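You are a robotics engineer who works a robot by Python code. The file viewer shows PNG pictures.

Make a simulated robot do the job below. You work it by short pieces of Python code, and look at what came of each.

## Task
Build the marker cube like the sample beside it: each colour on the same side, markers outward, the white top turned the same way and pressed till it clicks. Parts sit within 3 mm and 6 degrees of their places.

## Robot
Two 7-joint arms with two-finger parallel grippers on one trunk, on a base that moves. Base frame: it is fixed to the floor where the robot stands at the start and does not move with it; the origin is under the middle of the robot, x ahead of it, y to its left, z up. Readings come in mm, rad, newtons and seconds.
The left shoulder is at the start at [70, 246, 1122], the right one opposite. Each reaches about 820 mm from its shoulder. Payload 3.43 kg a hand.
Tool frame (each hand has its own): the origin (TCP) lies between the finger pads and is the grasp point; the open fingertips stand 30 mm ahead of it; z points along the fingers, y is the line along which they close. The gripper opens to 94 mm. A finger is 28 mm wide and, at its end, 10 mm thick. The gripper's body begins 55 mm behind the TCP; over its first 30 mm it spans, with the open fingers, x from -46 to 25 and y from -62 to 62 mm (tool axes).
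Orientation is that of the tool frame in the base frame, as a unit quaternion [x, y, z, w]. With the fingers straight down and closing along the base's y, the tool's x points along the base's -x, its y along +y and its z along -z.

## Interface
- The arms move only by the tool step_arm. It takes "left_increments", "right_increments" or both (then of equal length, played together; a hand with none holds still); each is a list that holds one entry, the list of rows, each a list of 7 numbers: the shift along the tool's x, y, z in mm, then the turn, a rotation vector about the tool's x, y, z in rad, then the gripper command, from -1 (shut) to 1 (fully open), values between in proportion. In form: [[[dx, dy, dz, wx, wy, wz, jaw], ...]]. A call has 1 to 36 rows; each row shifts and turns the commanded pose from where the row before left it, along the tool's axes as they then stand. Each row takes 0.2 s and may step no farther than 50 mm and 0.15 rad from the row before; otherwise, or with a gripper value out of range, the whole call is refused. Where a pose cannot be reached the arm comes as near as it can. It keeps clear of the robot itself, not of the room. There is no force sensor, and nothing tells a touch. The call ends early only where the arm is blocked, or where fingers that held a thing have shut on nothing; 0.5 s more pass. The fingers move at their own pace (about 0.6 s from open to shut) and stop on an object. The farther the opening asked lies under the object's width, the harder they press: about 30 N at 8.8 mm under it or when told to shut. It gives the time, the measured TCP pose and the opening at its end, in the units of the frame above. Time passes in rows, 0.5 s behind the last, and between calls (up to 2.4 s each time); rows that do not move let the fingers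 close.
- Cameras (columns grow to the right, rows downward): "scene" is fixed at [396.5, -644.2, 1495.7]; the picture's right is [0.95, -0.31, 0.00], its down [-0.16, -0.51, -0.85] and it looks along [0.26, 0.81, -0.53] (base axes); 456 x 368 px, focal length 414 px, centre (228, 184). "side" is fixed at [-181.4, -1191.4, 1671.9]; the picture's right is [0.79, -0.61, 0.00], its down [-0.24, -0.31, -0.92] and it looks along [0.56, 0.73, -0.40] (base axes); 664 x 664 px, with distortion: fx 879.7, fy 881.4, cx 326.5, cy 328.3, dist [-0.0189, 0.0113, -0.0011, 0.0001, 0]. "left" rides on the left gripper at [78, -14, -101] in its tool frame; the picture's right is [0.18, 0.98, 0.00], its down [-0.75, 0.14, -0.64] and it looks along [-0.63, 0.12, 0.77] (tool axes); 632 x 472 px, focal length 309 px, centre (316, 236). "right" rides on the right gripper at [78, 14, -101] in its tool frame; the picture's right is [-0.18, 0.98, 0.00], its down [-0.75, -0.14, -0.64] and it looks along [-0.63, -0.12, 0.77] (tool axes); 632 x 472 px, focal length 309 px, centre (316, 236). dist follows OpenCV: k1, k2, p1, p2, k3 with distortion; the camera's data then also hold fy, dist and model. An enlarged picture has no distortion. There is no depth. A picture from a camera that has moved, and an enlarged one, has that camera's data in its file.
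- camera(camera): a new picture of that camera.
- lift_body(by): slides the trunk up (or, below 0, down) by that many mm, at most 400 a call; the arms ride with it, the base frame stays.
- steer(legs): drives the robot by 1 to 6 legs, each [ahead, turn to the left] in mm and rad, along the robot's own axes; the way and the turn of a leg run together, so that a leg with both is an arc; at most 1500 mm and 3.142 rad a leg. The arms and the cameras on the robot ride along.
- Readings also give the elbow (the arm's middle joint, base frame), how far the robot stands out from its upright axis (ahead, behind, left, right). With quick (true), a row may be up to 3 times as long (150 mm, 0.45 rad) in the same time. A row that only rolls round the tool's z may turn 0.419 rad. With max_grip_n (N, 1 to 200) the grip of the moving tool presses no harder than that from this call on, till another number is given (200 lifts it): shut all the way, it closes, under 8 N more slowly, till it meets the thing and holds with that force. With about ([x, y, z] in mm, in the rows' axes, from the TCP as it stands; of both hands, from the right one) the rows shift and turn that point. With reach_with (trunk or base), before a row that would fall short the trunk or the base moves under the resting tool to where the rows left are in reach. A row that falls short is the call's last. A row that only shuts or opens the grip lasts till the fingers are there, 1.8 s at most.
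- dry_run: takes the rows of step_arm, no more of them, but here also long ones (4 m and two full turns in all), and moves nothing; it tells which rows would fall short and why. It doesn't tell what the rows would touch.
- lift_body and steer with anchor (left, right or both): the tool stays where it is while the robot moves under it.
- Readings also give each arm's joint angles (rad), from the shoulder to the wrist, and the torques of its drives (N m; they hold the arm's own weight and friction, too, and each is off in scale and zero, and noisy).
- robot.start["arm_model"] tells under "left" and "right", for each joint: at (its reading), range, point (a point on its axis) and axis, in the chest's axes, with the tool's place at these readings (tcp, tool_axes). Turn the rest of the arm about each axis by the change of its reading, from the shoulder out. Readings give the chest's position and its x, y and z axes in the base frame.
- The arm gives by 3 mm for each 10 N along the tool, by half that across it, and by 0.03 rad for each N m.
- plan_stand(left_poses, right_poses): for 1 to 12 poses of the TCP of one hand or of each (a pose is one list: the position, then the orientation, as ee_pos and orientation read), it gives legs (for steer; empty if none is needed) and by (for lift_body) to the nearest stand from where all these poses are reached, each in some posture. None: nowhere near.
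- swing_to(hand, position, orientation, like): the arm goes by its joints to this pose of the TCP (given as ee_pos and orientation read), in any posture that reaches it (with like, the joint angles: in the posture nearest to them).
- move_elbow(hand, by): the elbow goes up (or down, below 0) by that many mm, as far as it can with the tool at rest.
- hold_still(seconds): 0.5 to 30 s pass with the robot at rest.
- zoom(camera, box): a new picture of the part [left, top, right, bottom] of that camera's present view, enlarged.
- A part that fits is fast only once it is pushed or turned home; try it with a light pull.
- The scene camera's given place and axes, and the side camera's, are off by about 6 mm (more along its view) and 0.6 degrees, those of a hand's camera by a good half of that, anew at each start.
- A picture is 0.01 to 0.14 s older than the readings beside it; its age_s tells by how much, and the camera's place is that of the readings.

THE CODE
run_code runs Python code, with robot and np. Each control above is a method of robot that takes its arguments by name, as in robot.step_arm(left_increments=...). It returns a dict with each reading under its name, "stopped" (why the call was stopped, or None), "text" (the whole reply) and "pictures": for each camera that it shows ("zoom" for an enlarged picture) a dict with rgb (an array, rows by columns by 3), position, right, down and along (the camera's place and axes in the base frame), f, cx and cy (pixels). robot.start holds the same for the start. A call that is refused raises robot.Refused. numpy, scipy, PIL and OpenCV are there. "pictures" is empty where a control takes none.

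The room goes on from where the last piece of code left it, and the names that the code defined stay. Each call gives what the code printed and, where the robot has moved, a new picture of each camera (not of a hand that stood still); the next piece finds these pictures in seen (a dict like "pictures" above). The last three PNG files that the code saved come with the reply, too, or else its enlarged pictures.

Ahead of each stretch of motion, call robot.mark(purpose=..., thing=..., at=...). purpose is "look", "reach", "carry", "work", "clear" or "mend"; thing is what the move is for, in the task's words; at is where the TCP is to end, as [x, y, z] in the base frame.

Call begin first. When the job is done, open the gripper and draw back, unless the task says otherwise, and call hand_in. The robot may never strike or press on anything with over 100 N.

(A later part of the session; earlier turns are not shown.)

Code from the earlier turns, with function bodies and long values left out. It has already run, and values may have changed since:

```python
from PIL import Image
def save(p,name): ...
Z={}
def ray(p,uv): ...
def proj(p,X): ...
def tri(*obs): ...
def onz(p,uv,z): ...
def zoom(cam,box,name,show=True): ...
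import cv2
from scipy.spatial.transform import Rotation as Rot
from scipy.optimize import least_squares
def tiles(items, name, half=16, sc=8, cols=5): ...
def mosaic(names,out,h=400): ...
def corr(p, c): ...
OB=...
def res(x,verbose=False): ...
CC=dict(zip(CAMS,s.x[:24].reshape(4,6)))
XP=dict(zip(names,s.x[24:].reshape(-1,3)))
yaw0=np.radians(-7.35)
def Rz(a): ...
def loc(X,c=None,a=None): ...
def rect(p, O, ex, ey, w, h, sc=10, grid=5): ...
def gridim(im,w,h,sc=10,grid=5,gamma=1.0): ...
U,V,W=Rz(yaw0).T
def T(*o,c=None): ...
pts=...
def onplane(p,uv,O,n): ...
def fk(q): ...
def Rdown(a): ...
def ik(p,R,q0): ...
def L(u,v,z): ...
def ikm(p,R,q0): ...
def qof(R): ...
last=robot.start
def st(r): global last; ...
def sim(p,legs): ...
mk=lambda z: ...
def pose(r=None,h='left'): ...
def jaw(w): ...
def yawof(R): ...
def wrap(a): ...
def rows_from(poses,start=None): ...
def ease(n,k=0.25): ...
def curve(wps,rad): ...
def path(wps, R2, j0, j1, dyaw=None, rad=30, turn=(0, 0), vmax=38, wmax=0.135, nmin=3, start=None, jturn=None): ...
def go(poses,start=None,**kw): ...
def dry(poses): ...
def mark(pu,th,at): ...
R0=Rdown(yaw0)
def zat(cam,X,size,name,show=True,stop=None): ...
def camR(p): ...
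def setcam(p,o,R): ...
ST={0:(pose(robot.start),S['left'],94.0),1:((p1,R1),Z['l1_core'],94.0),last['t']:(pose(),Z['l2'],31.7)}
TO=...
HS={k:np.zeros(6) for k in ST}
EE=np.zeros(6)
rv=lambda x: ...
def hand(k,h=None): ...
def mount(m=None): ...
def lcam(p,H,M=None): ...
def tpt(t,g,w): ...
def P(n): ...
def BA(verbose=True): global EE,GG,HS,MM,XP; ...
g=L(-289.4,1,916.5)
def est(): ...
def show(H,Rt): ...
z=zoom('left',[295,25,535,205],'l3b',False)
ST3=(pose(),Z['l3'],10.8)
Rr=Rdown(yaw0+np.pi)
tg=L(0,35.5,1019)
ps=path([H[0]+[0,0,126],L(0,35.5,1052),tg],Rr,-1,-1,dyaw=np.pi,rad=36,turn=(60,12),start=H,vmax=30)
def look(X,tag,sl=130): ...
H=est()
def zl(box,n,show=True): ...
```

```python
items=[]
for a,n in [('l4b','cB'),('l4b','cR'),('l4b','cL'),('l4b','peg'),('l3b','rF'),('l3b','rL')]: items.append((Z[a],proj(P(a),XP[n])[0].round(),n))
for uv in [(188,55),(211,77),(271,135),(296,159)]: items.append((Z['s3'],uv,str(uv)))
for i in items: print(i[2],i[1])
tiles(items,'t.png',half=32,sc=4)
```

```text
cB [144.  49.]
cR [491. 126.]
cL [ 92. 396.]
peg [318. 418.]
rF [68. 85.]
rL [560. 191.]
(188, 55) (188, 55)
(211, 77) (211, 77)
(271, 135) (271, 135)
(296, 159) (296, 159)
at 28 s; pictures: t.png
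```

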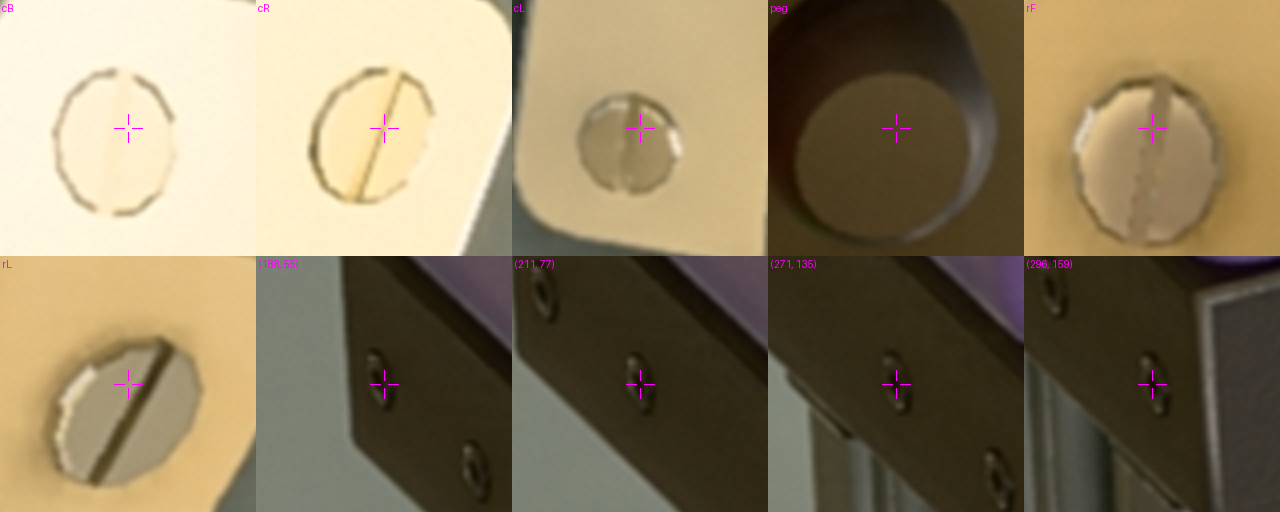

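```python
OB['cB'].append(('l4b',140.6,52.6));OB['cR'].append(('l4b',488,128));OB['cL'].append(('l4b',89.2,400));OB['peg'].append(('l4b',314.6,424.8))
OB['peg']+=[('s4b',446.5,446.5),('c4b',276.5,247.5)];OB['peg']=OB['peg'][2:]
OB['rF'].append(('l3b',66.8,93.3));OB['rL'].append(('l3b',559.5,198))
TO+=[('s',1,1,'s3',187,54),('s',0,1,'s3',211,77),('s',0,-1,'s3',271,134.5),('s',1,-1,'s3',296.6,159.2)]
BA()
c0=(XP['cL']+XP['cR'])/2
d=XP['cR']-XP['cF'];d2=XP['cL']-XP['cF'];print(np.degrees(np.arctan2(d[1],d[0])),np.degrees(np.arctan2(d2[1],d2[0])))
print('core',c0,loc(XP['peg']))
H=hand(last['t']);show(H,Rr);show(hand(Z['l3']['stop']),R0)
for k,o in {'blade bottom L':[('s4b',196,414),('c4b',138,187)],'blade bottom R':[('s4b',467,346),('c4b',320,168)],'blade side R':[('s4b',481,326),('c4b',330,159),('l4c',270,207)],
 'post B':[('s4b',520,360),('c4b',357,176),('l4c',222,43)],'block B':[('s4b',497,391),('c4b',341,197),('l4c',291,136)],'lipend':[('s4b',567,392),('c4b',376,206),('l4c',346,61)],'head top R back':[('s4',397,115),('l4',409,393)],'head top R front':[('s4',372,100),('l4',267,369)]}.items():
    X,e=T(*o);print(k,loc(X),round(e,2),'tool',H[1].T@(X-H[0]))
```

```text
stop 0 true-read [-0.77 -0.78  0.28] [-0.29  0.14  0.24]  camread-true [0.35 0.51 2.2 ] [ 0.04 -0.32  0.38]
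stop 1 true-read [1.55 0.15 1.59] [0.22 0.52 0.78]  camread-true [ 0.02 -0.18 -0.06] [0.39 0.57 0.2 ]
stop 19.6 true-read [-1.43  0.33  0.13] [-0.11 -0.15 -0.33]  camread-true [-1.74  0.1  -0.56] [-0.16 -0.48 -0.2 ]
stop 28.1 true-read [-1.37  0.05 -0.95] [ 0.02 -0.07 -0.05]  camread-true [ 0.3  -0.06 -1.27] [ 0.13 -0.17 -0.39]
stop 21.2 true-read [ 0.33 -0.46 -0.81] [-0.82  0.02 -0.64]  camread-true [ 0.13  0.22 -1.16] [-0.57  0.37 -0.05]
topFR s_core [-1.7 -1.1]
48.602810750712074 {'side': array([0.001 , 0.0068, 0.0054, 1.7445, 2.0916, 6.2158]), 'scene': array([-0.0094, -0.0106, -0.0055, -2.3944,  2.2213, -3.3688]), 'right': array([ 0.0011,  0.0016, -0.0018, -0.1714,  1.6849,  2.166 ])} 
M [-0.001  -0.0046 -0.0012  2.496   0.0548  0.9063] sd [0.0012 0.0009 0.0008 0.269  0.0966 0.455 ] 
E [ 0.      0.0005 -0.0012 -0.0169 -0.4688 -0.0558] G [ 13.7163  29.9946   0.9371  24.5171 -64.0589  21.62    39.3726]
-7.353257146769575 82.58486042069224
core [810.71 -20.68 829.4 ] [ -0.03   0.14 928.93]
hand [  -1.03   33.89 1021.15] mrad [ 4.74 -1.66 -4.84]
hand [-289.76    1.53  916.84] mrad [-0.71  5.52  1.01]
blade bottom L [-24.51  29.87 928.02] 0.03 tool [-23.62   4.57  93.07]
blade bottom R [ 23.72  31.49 926.56] 0.12 tool [24.6   2.73 94.62]
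blade side R [ 24.38  28.65 931.1 ] 0.32 tool [25.28  5.54 90.07]
post B [ 35.66  35.31 919.81] 0.45 tool [ 36.51  -1.12 101.41]
block B [ 27.81  27.31 919.97] 1.28 tool [ 28.7    6.92 101.19]
lipend [ 35.98  22.98 919.47] 0.21 tool [ 36.89  11.21 101.69]
head top R back [  27.04   27.88 1001.95] 0.14 tool [28.06  5.97 19.22]
head top R front [  26.94   39.88 1001.89] 0.14 tool [27.91 -6.03 19.34]
at 28 s; pictures: none, as the robot has not moved
```

```python
from scipy.spatial import ConvexHull
from scipy.ndimage import map_coordinates
import itertools
def bbox(x0,x1,y0,y1,z0,z1,b):
    v=[]
    for (x,sx),(y,sy),(z,sz) in itertools.product([(x0,1),(x1,-1)],[(y0,1),(y1,-1)],[(z0,1),(z1,-1)]):
        v+=[(x,y+sy*b,z+sz*b),(x+sx*b,y,z+sz*b),(x+sx*b,y+sy*b,z)]
    return np.array(v,float)
# plate frame: axes like the tool's, origin at the middle of the blade's lower edge
PD=np.array([25.9,2.0,74.,2.4,28.4,.4])
def parts(d):
    w,t,h,c,hw,b=d
    return [np.r_[bbox(-w,w,-t,t,-h+5,-c+b,b),bbox(-w+c-b,w-c+b,-t,t,-h+5,0,b)],bbox(-hw,hw,-t,t,-h,-h+13.5,b),bbox(-hw,hw,t-12,-t,-h,-h+7.5,b)]
def sig(rgb,col):
    f=rgb.astype(float);R_,G_,B_=f[...,0],f[...,1],f[...,2];s_=f.sum(-1)+20
    return {'red':((R_-G_)/s_,.3),'blue':((B_-R_)/s_,.22),'green':((G_-np.maximum(R_,B_))/s_,.15),'yellow':((R_+G_-2*B_)/2/s_,.19)}[col]
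def inside(h,pt,m): return (h.equations[:,:2]@pt+h.equations[:,2]).max()<m
def fitplate(pics,col,H,t0=(-.5,4,93.2),dims=False,wid=10.8,out='fit.png'):
    global PD
    x=np.r_[0,0,0,t0,PD];x0=x.copy();PP=[P(n) for n in pics]
    def world(x): return [H[0]+(x[3:6]+v@rv(x[:3]).T)@H[1].T for v in parts(x[6:])]
    fing=[H[0]+bbox(-14,14,a,b,-60,30,0.01)@H[1].T for a,b in[(6,18),(-18,-6)]]
    for rad in (12,7,5):
        M=[];Wd=world(x)
        for ip,p in enumerate(PP):
            uv=[proj(p,w) for w in Wd];hs=[ConvexHull(u) for u in uv];hf=[ConvexHull(proj(p,f)) for f in fing]
            sg,th=sig(p['rgb'],col);Hh,Ww=sg.shape;ts=np.arange(-rad-3,rad+3.01,.25)
            for k,h in enumerate(hs):
                for (i,j),eq in zip(h.simplices,h.equations):
                    ln=np.linalg.norm(uv[k][i]-uv[k][j])
                    if ln<12: continue
                    for a in np.arange(5,ln-4,5)/ln:
                        pt=uv[k][i]*(1-a)+uv[k][j]*a;n=eq[:2]
                        if not(rad+4<pt[0]<Ww-rad-4 and rad+4<pt[1]<Hh-rad-4): continue
                        if any(inside(o,pt,4) for kk,o in enumerate(hs) if kk!=k and inside(o,pt+3*n,1.5)) or any(inside(o,pt,6) for o in hf): continue
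                        xy=(pt+ts[:,None]*n-.5)[:,::-1].T;s_=map_coordinates(sg,xy,order=1)
                        if s_[:8].min()<th or s_[-8:].max()>th*.8: continue
                        i0=np.where(s_>th)[0].max()
                        c=np.stack([map_coordinates(p['rgb'][...,ch].astype(float),xy,order=1) for ch in range(3)],1)
                        g=np.linalg.norm(c[4:]-c[:-4],axis=1);tt=ts[2:-2];g=g*(np.abs(tt-ts[i0])<3);i1=g.argmax()
                        w_=np.maximum(g-.5*g[i1],0)*(np.abs(tt-tt[i1])<2)
                        M.append((ip,k,i,j,a,n,pt+n*(w_@tt)/w_.sum()))
        def res(x):
            Wd=world(x);uv=[[proj(p,w) for w in Wd] for p in PP]
            r=[(uv[ip][k][i]*(1-a)+uv[ip][k][j]*a-q)@n for ip,k,i,j,a,n,q in M]
            return np.r_[r,(x-x0)[:3]/.02,(x-x0)[3:6]/2,(x-x0)[6:]/(.3 if dims else 1e-4)]
        s=least_squares(res,x,loss='soft_l1',x_scale=np.r_[[.01]*3,[1]*9]);x=s.x
    if dims: PD=x[6:].copy();print('dims',PD)
    print('n',[sum(m[0]==i for m in M) for i in range(len(PP))],'rms',np.sqrt(np.mean(s.fun[:len(M)]**2)).round(2),'in tool',x[3:6],'mrad',1000*x[:3])
    ims=[]
    for ip,p in enumerate(PP):
        im=p['rgb'].copy()
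        for w in world(x):
            u=proj(p,w);cv2.polylines(im,[((u[ConvexHull(u).vertices]-.5)*16).astype(np.int32)],True,(0,255,255),1,cv2.LINE_AA,4)
        drawcore(im,p);ims.append(im)
    hh=max(i.shape[0] for i in ims);Image.fromarray(np.hstack([np.pad(i,((0,hh-i.shape[0]),(0,0),(0,0))) for i in ims])).save(out)
    return x[3:6],rv(x[:3])
ZC=919.8
def drawcore(im,p):
    for k in range(4):
        q=[(23,34),(26.5,34),(26.5,29),(-26.5,29),(-26.5,34),(-23,34),(-23,36),(-36,36),(-36,23),(-34,23)]
        X=[L(*(Rz(k*np.pi/2)@[a,b,ZC-.6])) for a,b in q]
        cv2.polylines(im,[((proj(p,X)-.5)*16).astype(np.int32)],False,(255,0,255),1,cv2.LINE_AA,4)
inh=fitplate(['l4c','s4b','c4b','l4','s4'],'red',H,dims=True)
inh=fitplate(['l4c','s4b','c4b'],'red',H)
def platepose(H,inh): return H[0]+H[1]@inh[0],H[1]@inh[1]
show(platepose(H,inh),Rr)
```

```text
dims [25.83  1.91 73.07  2.21 28.34  0.4 ]
n [64, 197, 64, 72, 127] rms 0.99 in tool [-0.48  3.36 93.08] mrad [ 8.07 -5.66  6.53]
n [67, 199, 64] rms 0.6 in tool [-0.44  3.31 93.12] mrad [ 9.94 -4.22  6.18]
hand [ -1.32  31.02 928.02] mrad [ 14.69   2.55 -11.  ]
at 28 s; pictures: fit.png
```

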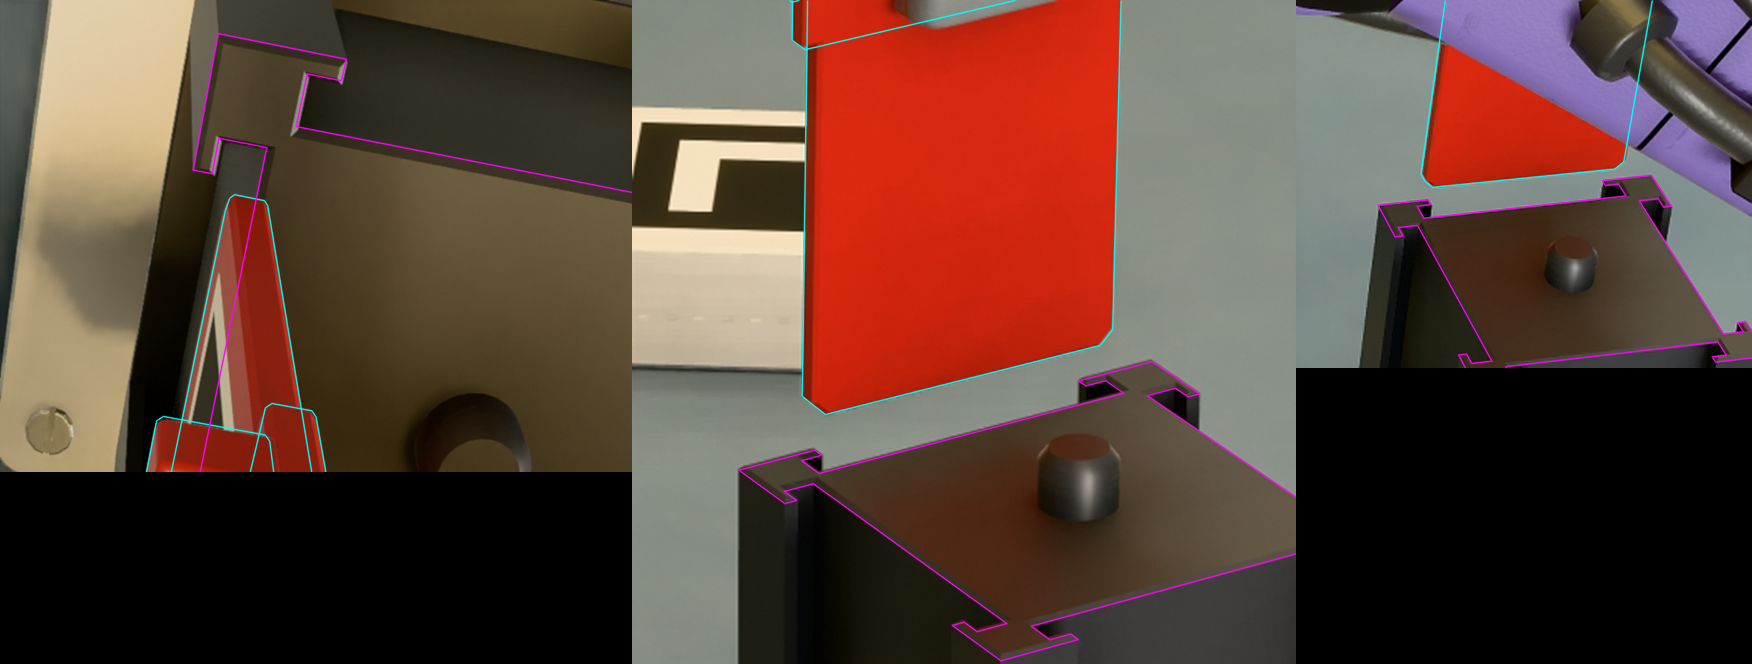

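```python
inh=(inh[0],rv(np.array([7,-5,4.])/1000))
def handfor(pp,Rp,inh):
    R=Rp@inh[1].T;return pp-R@inh[0],R
g,Rg=handfor(L(0,31.4,921.3),Rr,inh)
r=go(path([g],Rg,-1,-1,start=H,nmin=3),start=H)
def circ(p,X,rad,srch=16):
    a=np.linspace(0,2*np.pi,48,endpoint=False);e=np.stack([np.cos(a),np.sin(a),0*a],1)
    c=proj(p,X)[0];g=cv2.GaussianBlur(np.log(p['rgb'].astype(np.float32).mean(-1)+15),(0,0),.8)
    gx,gy=cv2.Sobel(g,-1,1,0),cv2.Sobel(g,-1,0,1);best=(0,)
    for k in (.95,1,1.05):
        u=proj(p,X+e*rad*k);t=np.roll(u,-1,0)-np.roll(u,1,0);n=np.stack([t[:,1],-t[:,0]],1);n/=np.linalg.norm(n,axis=1)[:,None]
        d=np.stack(np.meshgrid(*[np.arange(-srch,srch+.1,.5)]*2),-1).reshape(-1,1,2);xy=(u+d-.5)
        f=lambda im:map_coordinates(im,[xy[...,1],xy[...,0]],order=1)
        sc=np.sqrt(np.abs(f(gx)*n[:,0]+f(gy)*n[:,1])).mean(1);i=sc.argmax()
        if sc[i]>best[0]: best=(sc[i],c+d[i,0])
    return best[1]
def pnp(obs,H0):
    def f(h):
        Hh=(H0[0]+H0[1]@h[3:],H0[1]@rv(h[:3]))
        return np.r_[np.ravel([proj(lcam(Z[a],Hh),X)[0]-uv for a,X,uv in obs])/.8,h[:3]/.0013,h[3:]/.6]
    s=least_squares(f,np.zeros(6),x_scale=[.001]*3+[1]*3,loss='soft_l1');h=s.x;print('pnp res',(s.fun[:-6]*.8).round(1),'shift',h[3:],1000*h[:3])
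    return H0[0]+H0[1]@h[3:],H0[1]@rv(h[:3])
HV={}
def P(n):
    p=Z[n] if isinstance(n,str) else n
    if p['cam']=='left':
        if p.get('stop') in HS: return lcam(p,hand(p['stop']))
        if p.get('stop') in HV: return lcam(p,HV[p['stop']])
        return lcam(p,HV.get(last['t']) or est())
    return corr(p,CC[p['cam']])
def locate(ns,tag,size=220):
    H0=est();HV[last['t']]=H0;obs=[]
    for n in ns:
        a='l'+tag+n;zat('left',XP[n],size*.7,a,False);obs.append((a,XP[n],circ(P(a),XP[n],3.9 if n=='peg' else 3.6)))
    tiles([(Z[a],uv,a) for a,X,uv in obs],'t.png',half=48,sc=3)
    HV[last['t']]=pnp(obs,H0);return HV[last['t']]
def measure(tag,col,ns,Rp,inh,use='lsc'):
    H=locate(ns,tag);show(H,Rp);pp,_=platepose(H,inh)
    zl([280,80,410,178],'l'+tag,False);zat('side',pp+[0,0,22],62,'s'+tag,False);zat('scene',pp+[0,0,12],62,'c'+tag,False)
    i2=fitplate([k+tag for k in use],col,H,t0=inh[0]);print('plate:');show(platepose(H,i2),Rp);return H,i2
H,i2=measure('5','red',['cB','cR','cL','peg'],Rr,inh)
```

```text
t 29.1 stopped None | L [ 817.4   15.4 1012.8] loc [   2.02   36.64 1012.8 ] w 10.8
  q [2.642, 1.009, 0.555, 1.972, -0.621, -1.641, 2.7] elbow [607.8, -243.9, 1258.2] tau [10.62, -5.84, 7.26, -2.35, -0.35, 0.04, 0.2] base [1066.8, -472.7, 1.452] chest [1066.1, -470.2, 1122.0] ori [0.998, -0.062, 0.004, 0.003]
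  err [ 2.06  1.27 -1.59] rot mrad [ 1.53 -3.36  0.21] rows 3
pnp res [-1.3 -0.   0.2  0.6 -0.2 -2.   0.9  0.2] shift [ 0.05  0.39 -0.44] [0.44 0.34 0.5 ]
hand [   1.36   34.98 1014.17] mrad [-5.26 -8.25  4.22]
n [56, 187, 36] rms 1.05 in tool [-1.07  3.68 92.95] mrad [  4.36 -10.19   6.06]
plate:
hand [  1.07  30.81 921.24] mrad [-0.89  1.94 -1.84]
at 29 s; pictures: scene, left, side, t.png, fit.png
```

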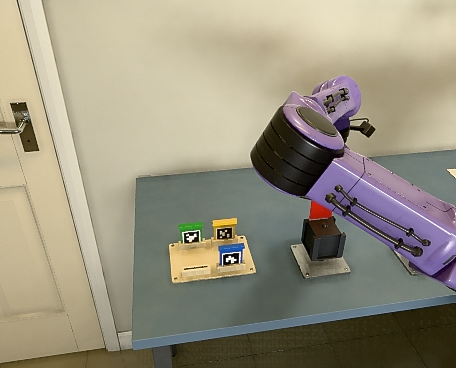

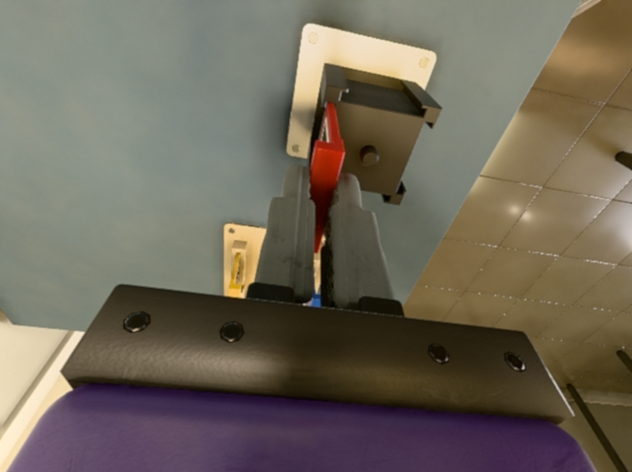

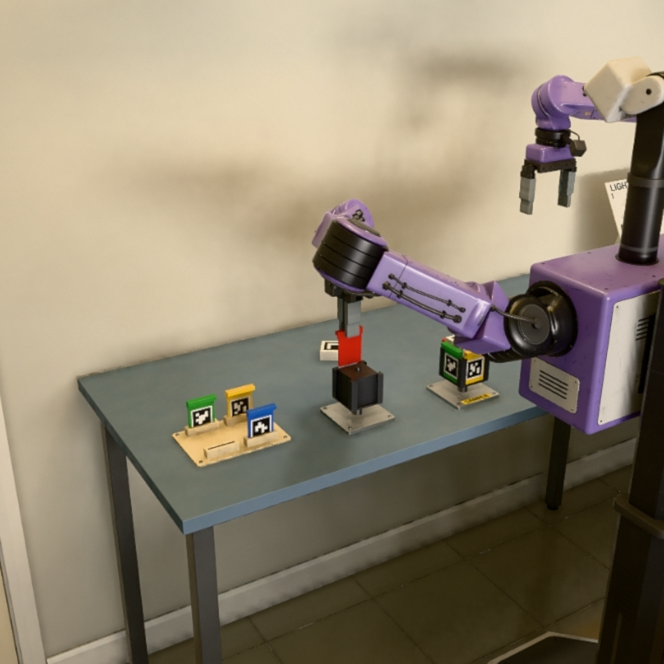

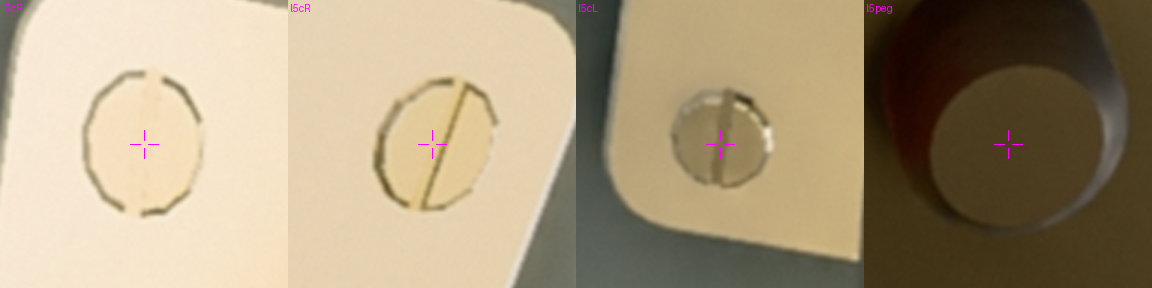

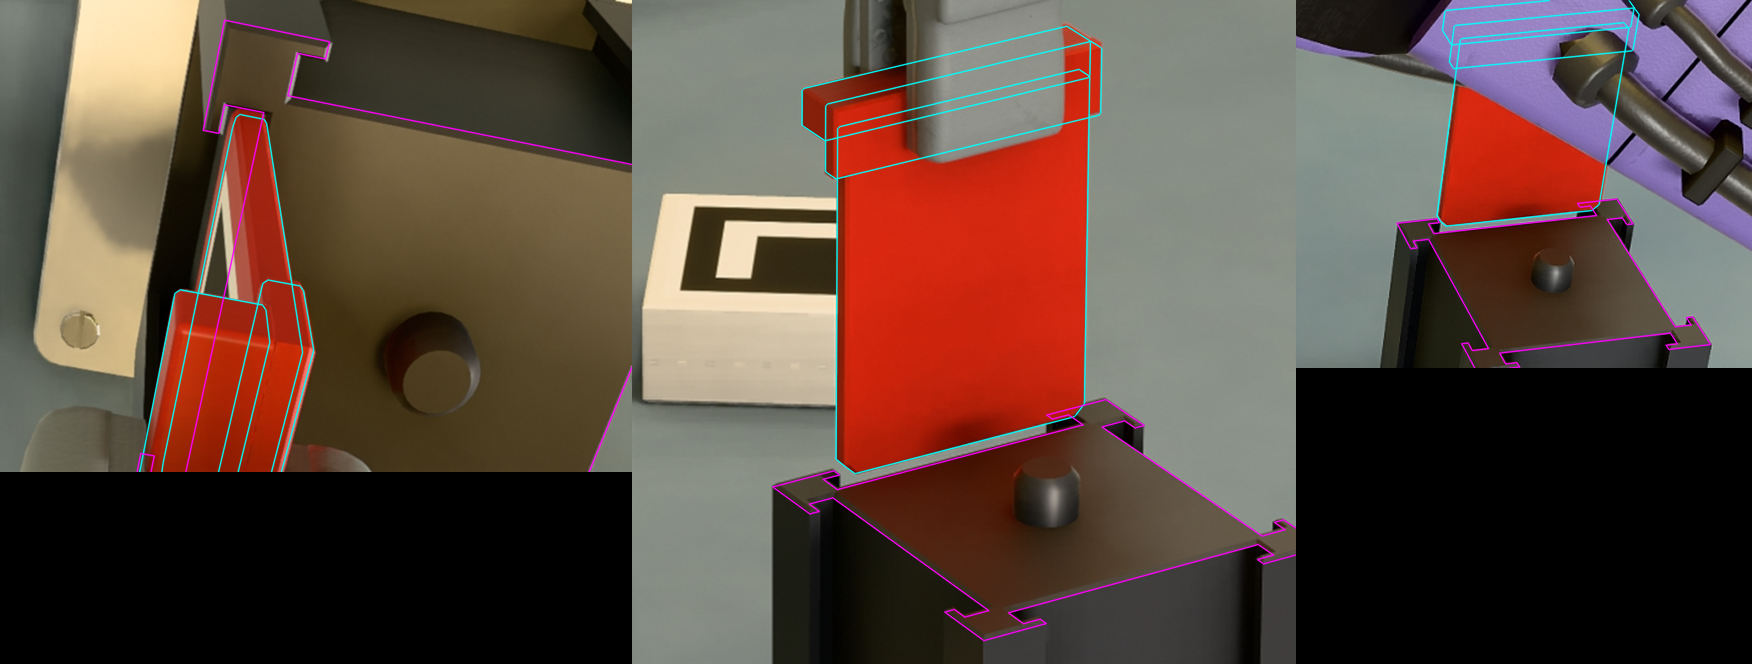

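```python
def circ(p,X,rad,srch=18):
    a=np.linspace(0,2*np.pi,48,endpoint=False);e=np.stack([np.cos(a),np.sin(a),0*a],1)
    c=proj(p,X)[0];g=cv2.GaussianBlur(np.log(p['rgb'].astype(np.float32).mean(-1)+15),(0,0),1.)
    gx,gy=cv2.Sobel(g,-1,1,0),cv2.Sobel(g,-1,0,1);best=(0,)
    for k in np.arange(.86,1.13,.02):
        u=proj(p,X+e*rad*k);t=np.roll(u,-1,0)-np.roll(u,1,0);n=np.stack([t[:,1],-t[:,0]],1);n/=np.linalg.norm(n,axis=1)[:,None]
        d=np.stack(np.meshgrid(*[np.arange(-srch,srch+.1,.5)]*2),-1).reshape(-1,1,2);xy=(u+d-.5)
        f=lambda im:map_coordinates(im,[xy[...,1],xy[...,0]],order=1)
        sc=np.sqrt(np.abs(f(gx)*n[:,0]+f(gy)*n[:,1])).mean(1);i=sc.argmax()
        if sc[i]>best[0]: best=(sc[i],c+d[i,0],k*rad)
    return best[1]
H,i2=measure('5','red',['cB','cR','cL','peg'],Rr,inh)
i2=fitplate(['l5','s5','c5'],'red',H,dims=True);show(platepose(H,i2),Rr)
zl([305,80,365,125],'l5z')
```

```text
pnp res [-0.3 -0.   0.4  0.3 -0.  -0.2  0.  -0. ] shift [ 0.03  0.1  -0.2 ] [-0.23  0.1   0.24]
hand [   1.34   35.27 1013.93] mrad [-5.93 -8.01  4.48]
n [62, 188, 36] rms 0.95 in tool [-0.69  3.42 92.96] mrad [ 6.81 -7.31  7.66]
plate:
hand [  1.41  31.29 920.99] mrad [ 0.9  -0.7  -3.18]
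dims [25.8   2.04 73.09  1.96 28.4   0.71]
n [70, 181, 38] rms 0.92 in tool [-0.59  3.29 93.19] mrad [ 2.62 -8.72 15.83]
hand [  1.52  31.43 920.76] mrad [ -3.26   0.68 -11.36]
at 29 s; pictures: t.png, fit.png, l5z.png
```

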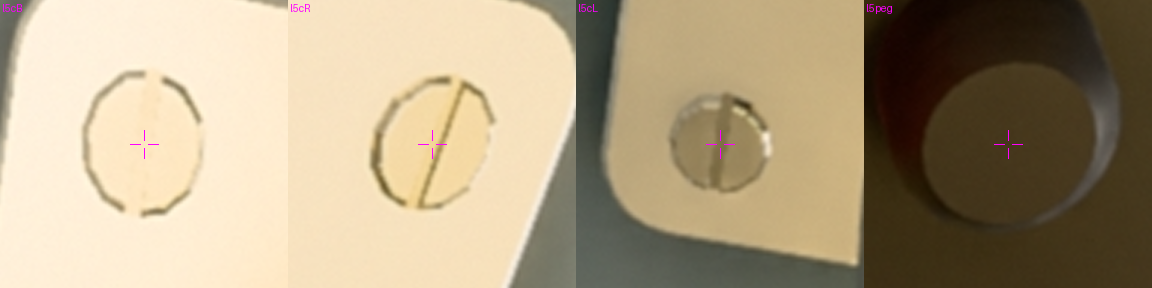

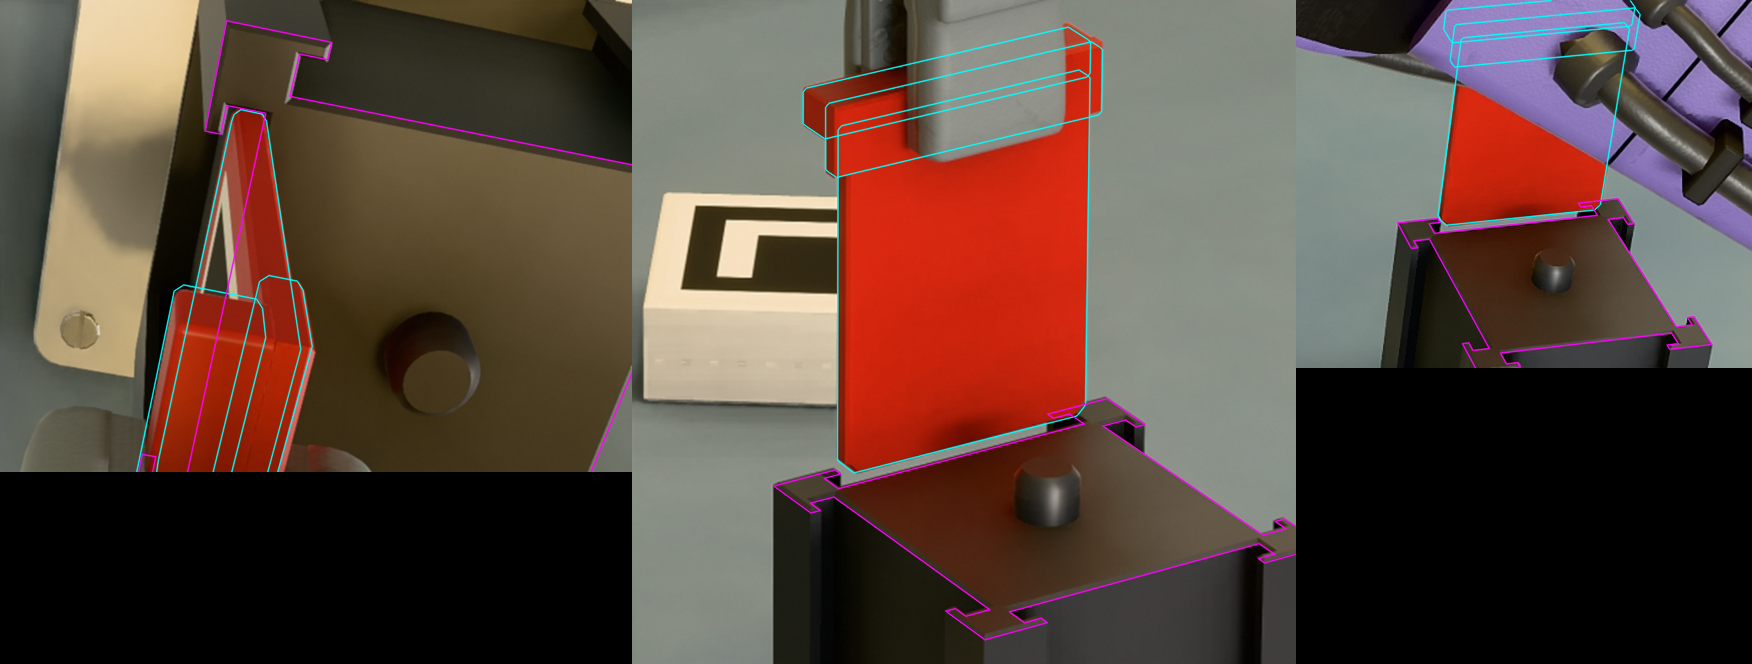

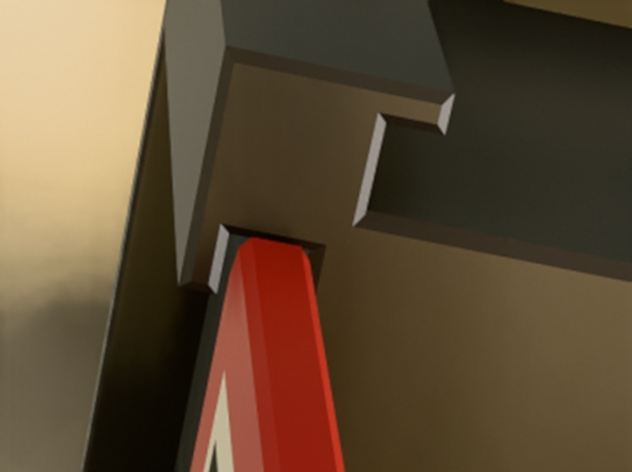

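```python
PD=np.array([25.85,1.95,73.5,2.1,28.4,.45])
inh=(np.array([-.6,3.35,93.1]),rv(np.array([6,-7,6.])/1000))
d=-1.2*U+0.1*V
ps=[(H[0]+d*.8-W*1,H[1],-1),(H[0]+d-W*2.5,H[1],-1),(H[0]+d-W*5,H[1],-1),(H[0]+d-W*8,H[1],-1)]
r=go(ps,start=H)
H,i2=measure('6','red',['cB','cR','cL','peg'],Rr,inh)
```

```text
t 30.2 stopped None | L [ 815.4   14.6 1005.7] loc [   0.14   35.59 1005.7 ] w 10.8
  q [2.63, 1.014, 0.546, 1.974, -0.642, -1.62, 2.691] elbow [605.8, -242.4, 1254.8] tau [10.45, -6.46, 7.1, -2.7, -0.22, -0.08, 0.12] base [1066.8, -472.7, 1.452] chest [1066.0, -470.3, 1122.0] ori [0.998, -0.061, 0.004, 0.003]
  err [-0.    0.22 -0.23] rot mrad [ 0.45 -0.36  1.71] rows 4
pnp res [-0.  -0.3  0.4  0.3 -0.1 -0.1 -0.3  0.2] shift [-0.4  -0.41 -0.58] [-0.44  0.3   0.73]
hand [  -0.25   35.56 1006.24] mrad [-5.61 -8.93  5.09]
n [70, 145, 37] rms 1.35 in tool [-0.88  3.68 93.35] mrad [  0.78 -10.18   5.96]
plate:
hand [ -0.27  31.36 912.91] mrad [-4.83  1.23 -0.89]
at 30 s; pictures: scene, left, side, t.png, fit.png
```

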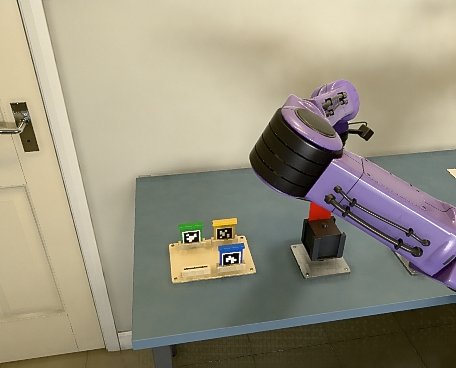

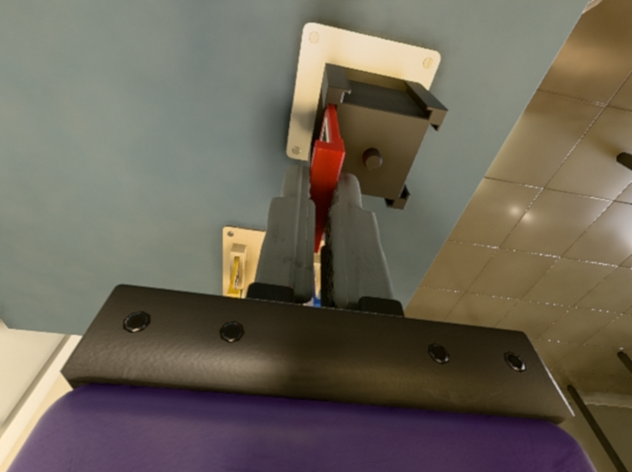

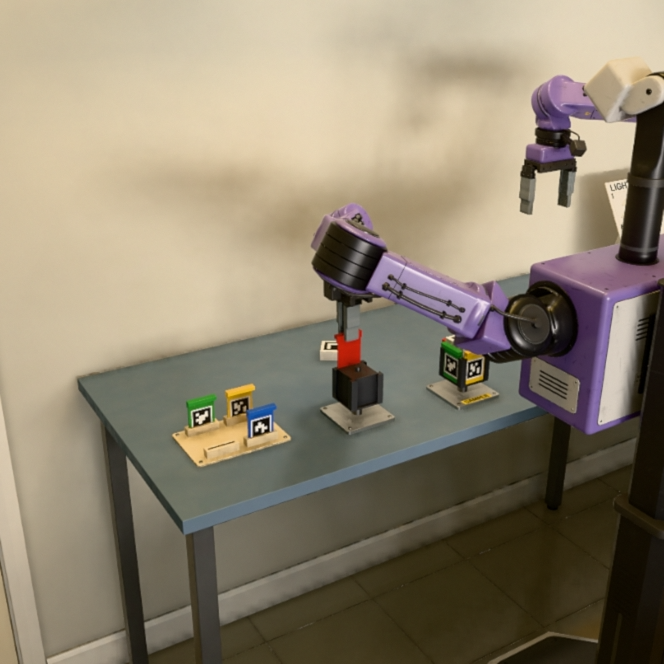

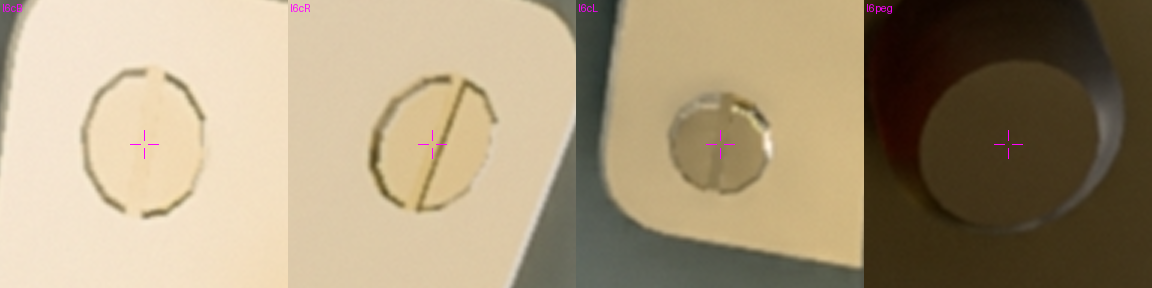

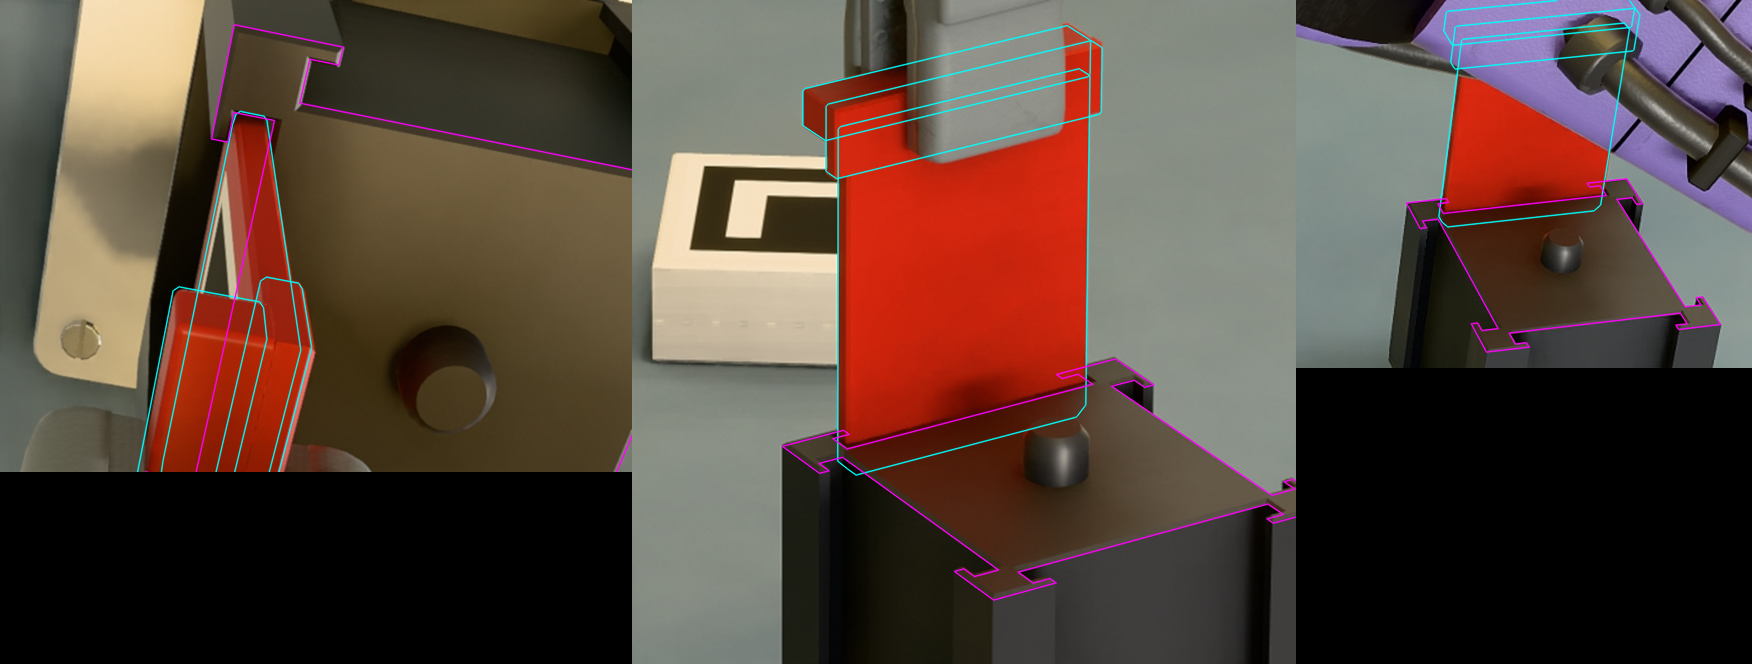

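```python
g=H[0]+0.2*U-W*54.6
mark('work','red plate',g)
r=go(path([g],H[1],-1,-1,start=H,vmax=10),start=H)
H=est();show(H,Rr);show(platepose(H,inh),Rr)
zat('side',L(0,10,925),70,'s7');zl([270,90,480,248],'l7')
```

```text
t 31.9 stopped None | L [816.6  14.8 953.2] loc [  1.31  35.94 953.2 ] w 10.8
  q [2.529, 1.011, 0.508, 2.0, -0.787, -1.463, 2.656] elbow [607.0, -227.4, 1244.7] tau [8.74, -6.23, 6.0, -1.78, -0.21, 0.17, 0.14] base [1066.8, -472.7, 1.452] chest [1065.7, -470.7, 1123.3] ori [0.998, -0.062, 0.002, 0.002]
  err [1.35 0.38 1.56] rot mrad [ 1.86  4.69 -0.9 ] rows 7
hand [  1.15  34.94 953.37] mrad [-4.58 -4.68  3.94]
hand [  1.    31.17 860.28] mrad [ 1.42  2.32 -2.06]
at 32 s; pictures: scene, left, side, s7.png, l7.png
```

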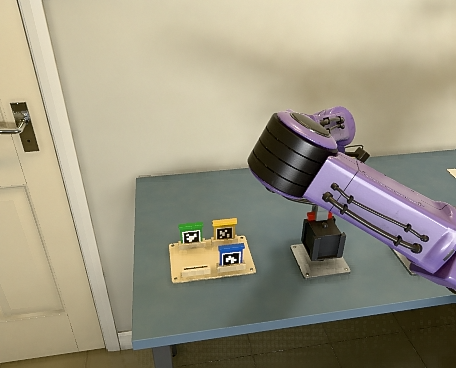

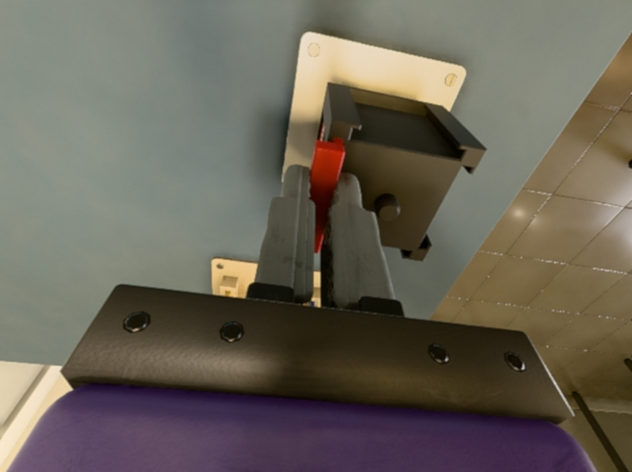

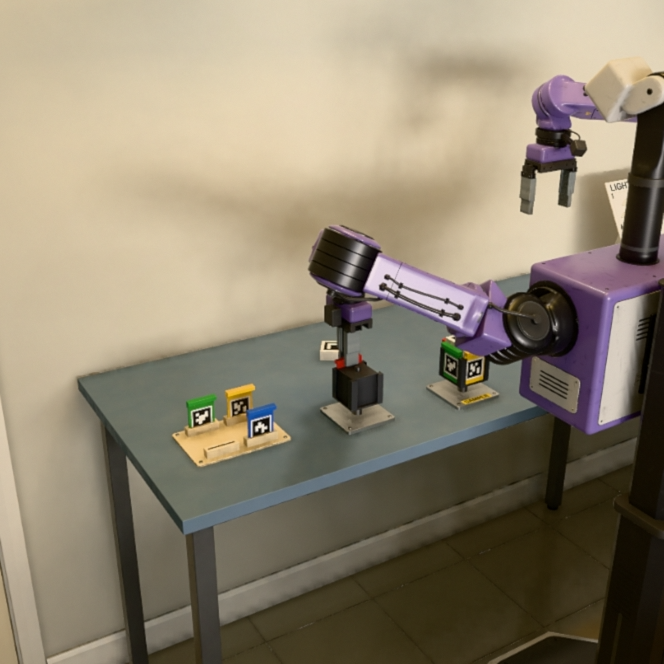

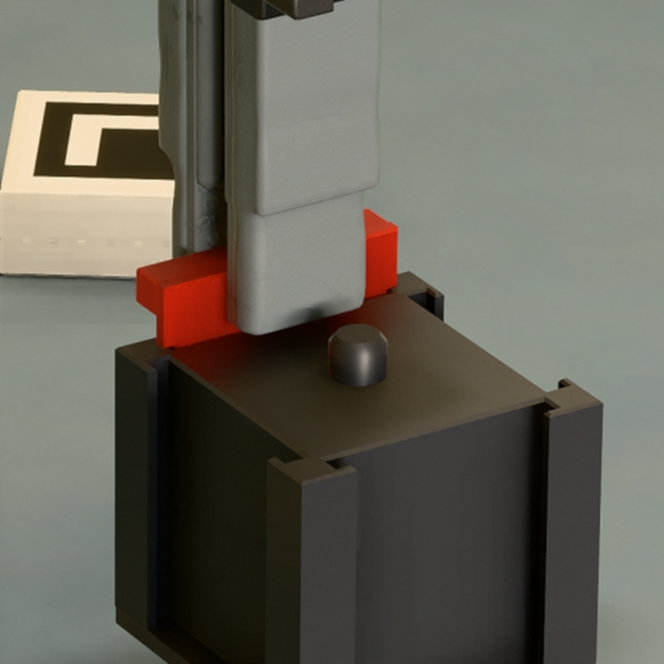

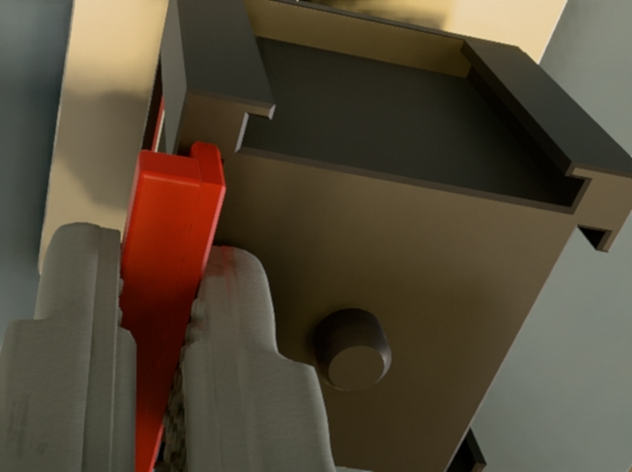

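```python
PC={}
for c in ['red','blu','grn','yel']:
    X=np.array([loc(T(*pts[c+' '+k])[0]) for k in ['back L','back R','front L','front R']]);PC[c]=X.mean(0);print(c,PC[c])
def release(H,thing,nxt,tg,Rn,dyaw,wn=30,up=48,over=None):
    mark('clear',thing,H[0]+W*22)
    ps=[(H[0],H[1],jaw(25)),(H[0]+W*6,H[1],jaw(25)),(H[0]+W*22,H[1],jaw(25))]
    go(ps,start=H)
    H=est();mark('reach',nxt,tg)
    top=H[0]+W*(up-22)
    ps=path([top,np.r_[tg[:2],top[2]-15 if over is None else over],tg+W*24],Rn,jaw(25),jaw(wn),dyaw=dyaw,rad=26,turn=(2,10),start=H,vmax=32)
    return go(ps,start=H)
gb=L(PC['blu'][0],1.2,916.3)
r=release(H,'red plate','blue plate',gb,R0,-np.pi)
```

```text
red [-289.77   -1.77  897.48]
blu [-209.96   -2.01  897.5 ]
grn [-289.95   88.13  897.45]
yel [-209.63   88.58  897.24]
t 33.2 stopped None | L [816.1  14.6 973.2] loc [  0.84  35.68 973.2 ] w 24.8
  q [2.566, 1.016, 0.527, 1.995, -0.737, -1.525, 2.674] elbow [604.9, -232.6, 1247.4] tau [10.61, -6.55, 7.16, -2.48, -0.22, -0.09, 0.17] base [1066.8, -472.7, 1.452] chest [1064.4, -471.1, 1122.7] ori [0.998, -0.061, 0.002, 0.002]
  err [-0.31  0.73 -2.17] rot mrad [0.84 0.44 2.25] rows 3
t 39.6 stopped None | L [602.1   8.8 939.5] loc [-210.66    2.55  939.5 ] w 28.1
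  q [2.576, 1.651, 0.634, 1.761, -0.942, -2.032, -0.761] elbow [542.6, -319.9, 1105.1] tau [7.87, -10.57, 8.48, 1.12, -0.38, -0.09, 0.13] base [1066.8, -472.7, 1.452] chest [1065.8, -471.0, 1123.4] ori [0.065, 0.998, -0.003, 0.001]
  err [-0.71  1.35 -0.8 ] rot mrad [-5.86 -2.38 -1.8 ] rows 30
at 40 s; pictures: scene, left, side
```

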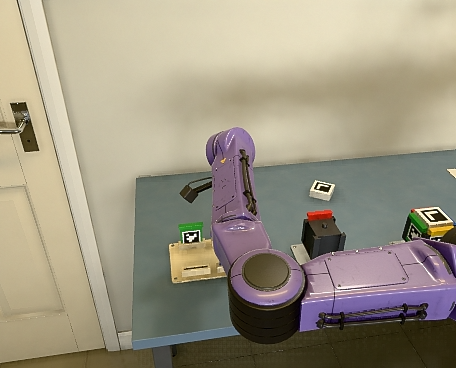

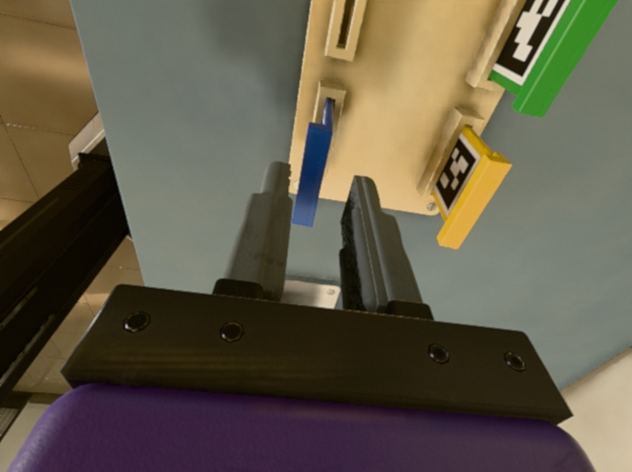

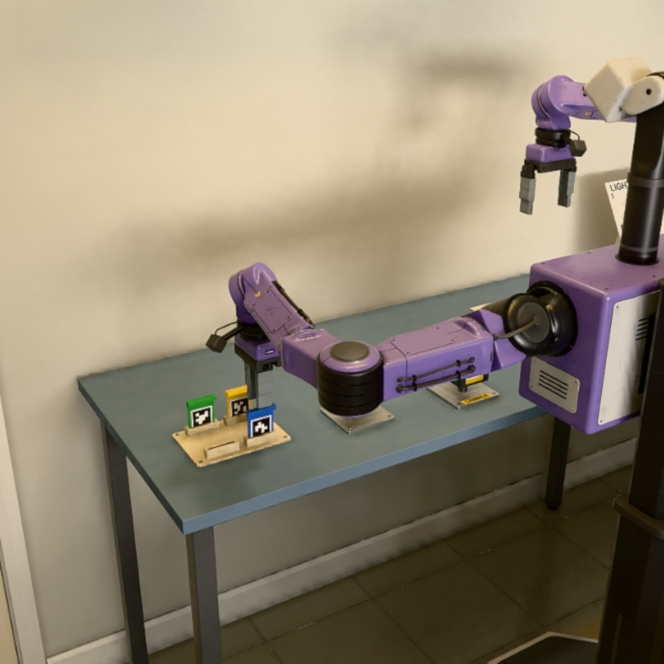

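```python
H=est();show(H,R0)
zl([250,90,410,210],'l8',False)
def rackfit(tag,col,c,H):
    HV[last['t']]=H
    pb=L(c[0],c[1]+7.3,824.2)
    zl([250,90,430,225],'l'+tag,False);zat('side',pb+W*50,80,'s'+tag,False)
    im=[]
    for a in('l'+tag,'s'+tag):
        p=P(a);i=p['rgb'].copy()
        X=[L(c[0]+x*28.3,c[1]+y*5.9,c[2]+y*.3) for x,y in[(-1,-1),(1,-1),(1,1),(-1,1)]]
        cv2.polylines(i,[((proj(p,X)-.5)*16).astype(np.int32)],True,(255,0,255),1,cv2.LINE_AA,4);im.append(np.pad(i,((0,664-i.shape[0]),(0,0),(0,0))))
    Image.fromarray(np.hstack(im)).save('fit.png')
rackfit('8','blue',PC['blu'],H)
```

```text
hand [-211.31    2.09  939.23] mrad [-5.25 -2.33 -2.73]
at 40 s; pictures: fit.png
```

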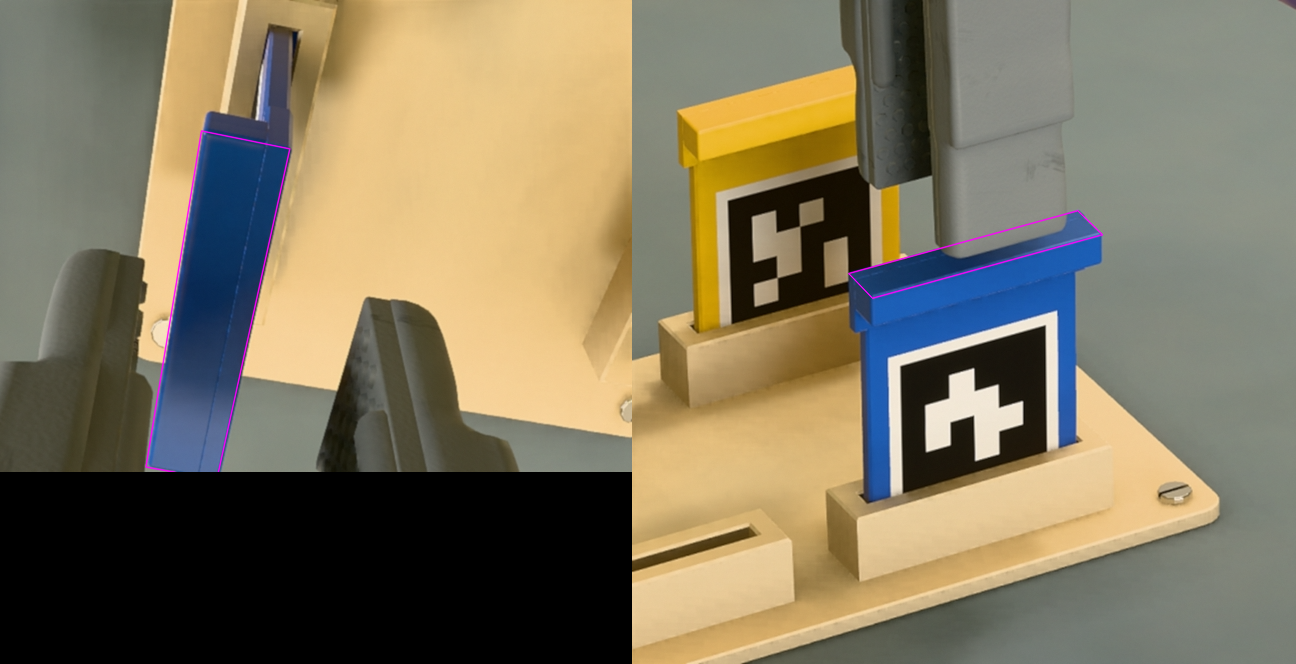

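```python
def part(R,Rt,f): return R@rv(f*Rot.from_matrix(R.T@Rt).as_rotvec())
def pick_carry(H,g,thing,deg):
    Rg=part(H[1],R0,.5);w=last['left_gripper_width']
    ps=path([g],Rg,jaw(w),jaw(w),vmax=10,start=H)+[(g,Rg,-1)]
    r=go(ps,start=H);H=est();show(H,R0)
    if not 9.5<r['left_gripper_width']<12.5 or r['stopped']: print('BAD GRIP');return
    a=np.radians(deg);Rp=Rdown(yaw0+a);o=Rz(a)@[0,-35.2,0]
    mark('carry',thing,L(o[0],o[1],953))
    ps=path([H[0]+[0,0,128],L(o[0],o[1],1052),L(o[0],o[1],1018.5)],Rp,-1,-1,dyaw=a,rad=33,turn=(60,14),start=H,vmax=26)
    go(ps,start=H);return Rp
Rb=pick_carry(H,gb,'blue plate',90)
```

```text
t 41.0 stopped None | L [602.3   6.9 915.6] loc [-210.22    0.69  915.6 ] w 11.0
  q [2.555, 1.662, 0.597, 1.768, -1.004, -1.951, -0.801] elbow [541.6, -321.2, 1101.4] tau [7.93, -10.76, 8.28, 1.24, -0.37, -0.09, 0.16] base [1066.8, -472.7, 1.452] chest [1065.7, -471.1, 1123.4] ori [0.065, 0.998, -0.003, 0.001]
  err [-0.27 -0.51 -0.7 ] rot mrad [-3.23 -1.21 -0.43] rows 4
hand [-209.73    0.62  915.38] mrad [-5.8  -3.14 -2.67]
t 45.1 stopped None | L [ 846.3  -23.5 1018.5] loc [  35.66    1.75 1018.5 ] w 11.0
  q [2.56, 1.1, 0.742, 2.119, -0.642, -1.754, 1.351] elbow [592.4, -244.0, 1237.1] tau [9.6, -5.01, 6.92, -1.87, -0.37, 0.02, 0.14] base [1066.8, -472.7, 1.452] chest [1065.8, -471.1, 1123.8] ori [-0.661, 0.751, 0.0, 0.001]
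  err [0.46 1.75 0.  ] rot mrad [ 1.5  -1.32  0.98] rows 19
at 45 s; pictures: scene, left, side
```

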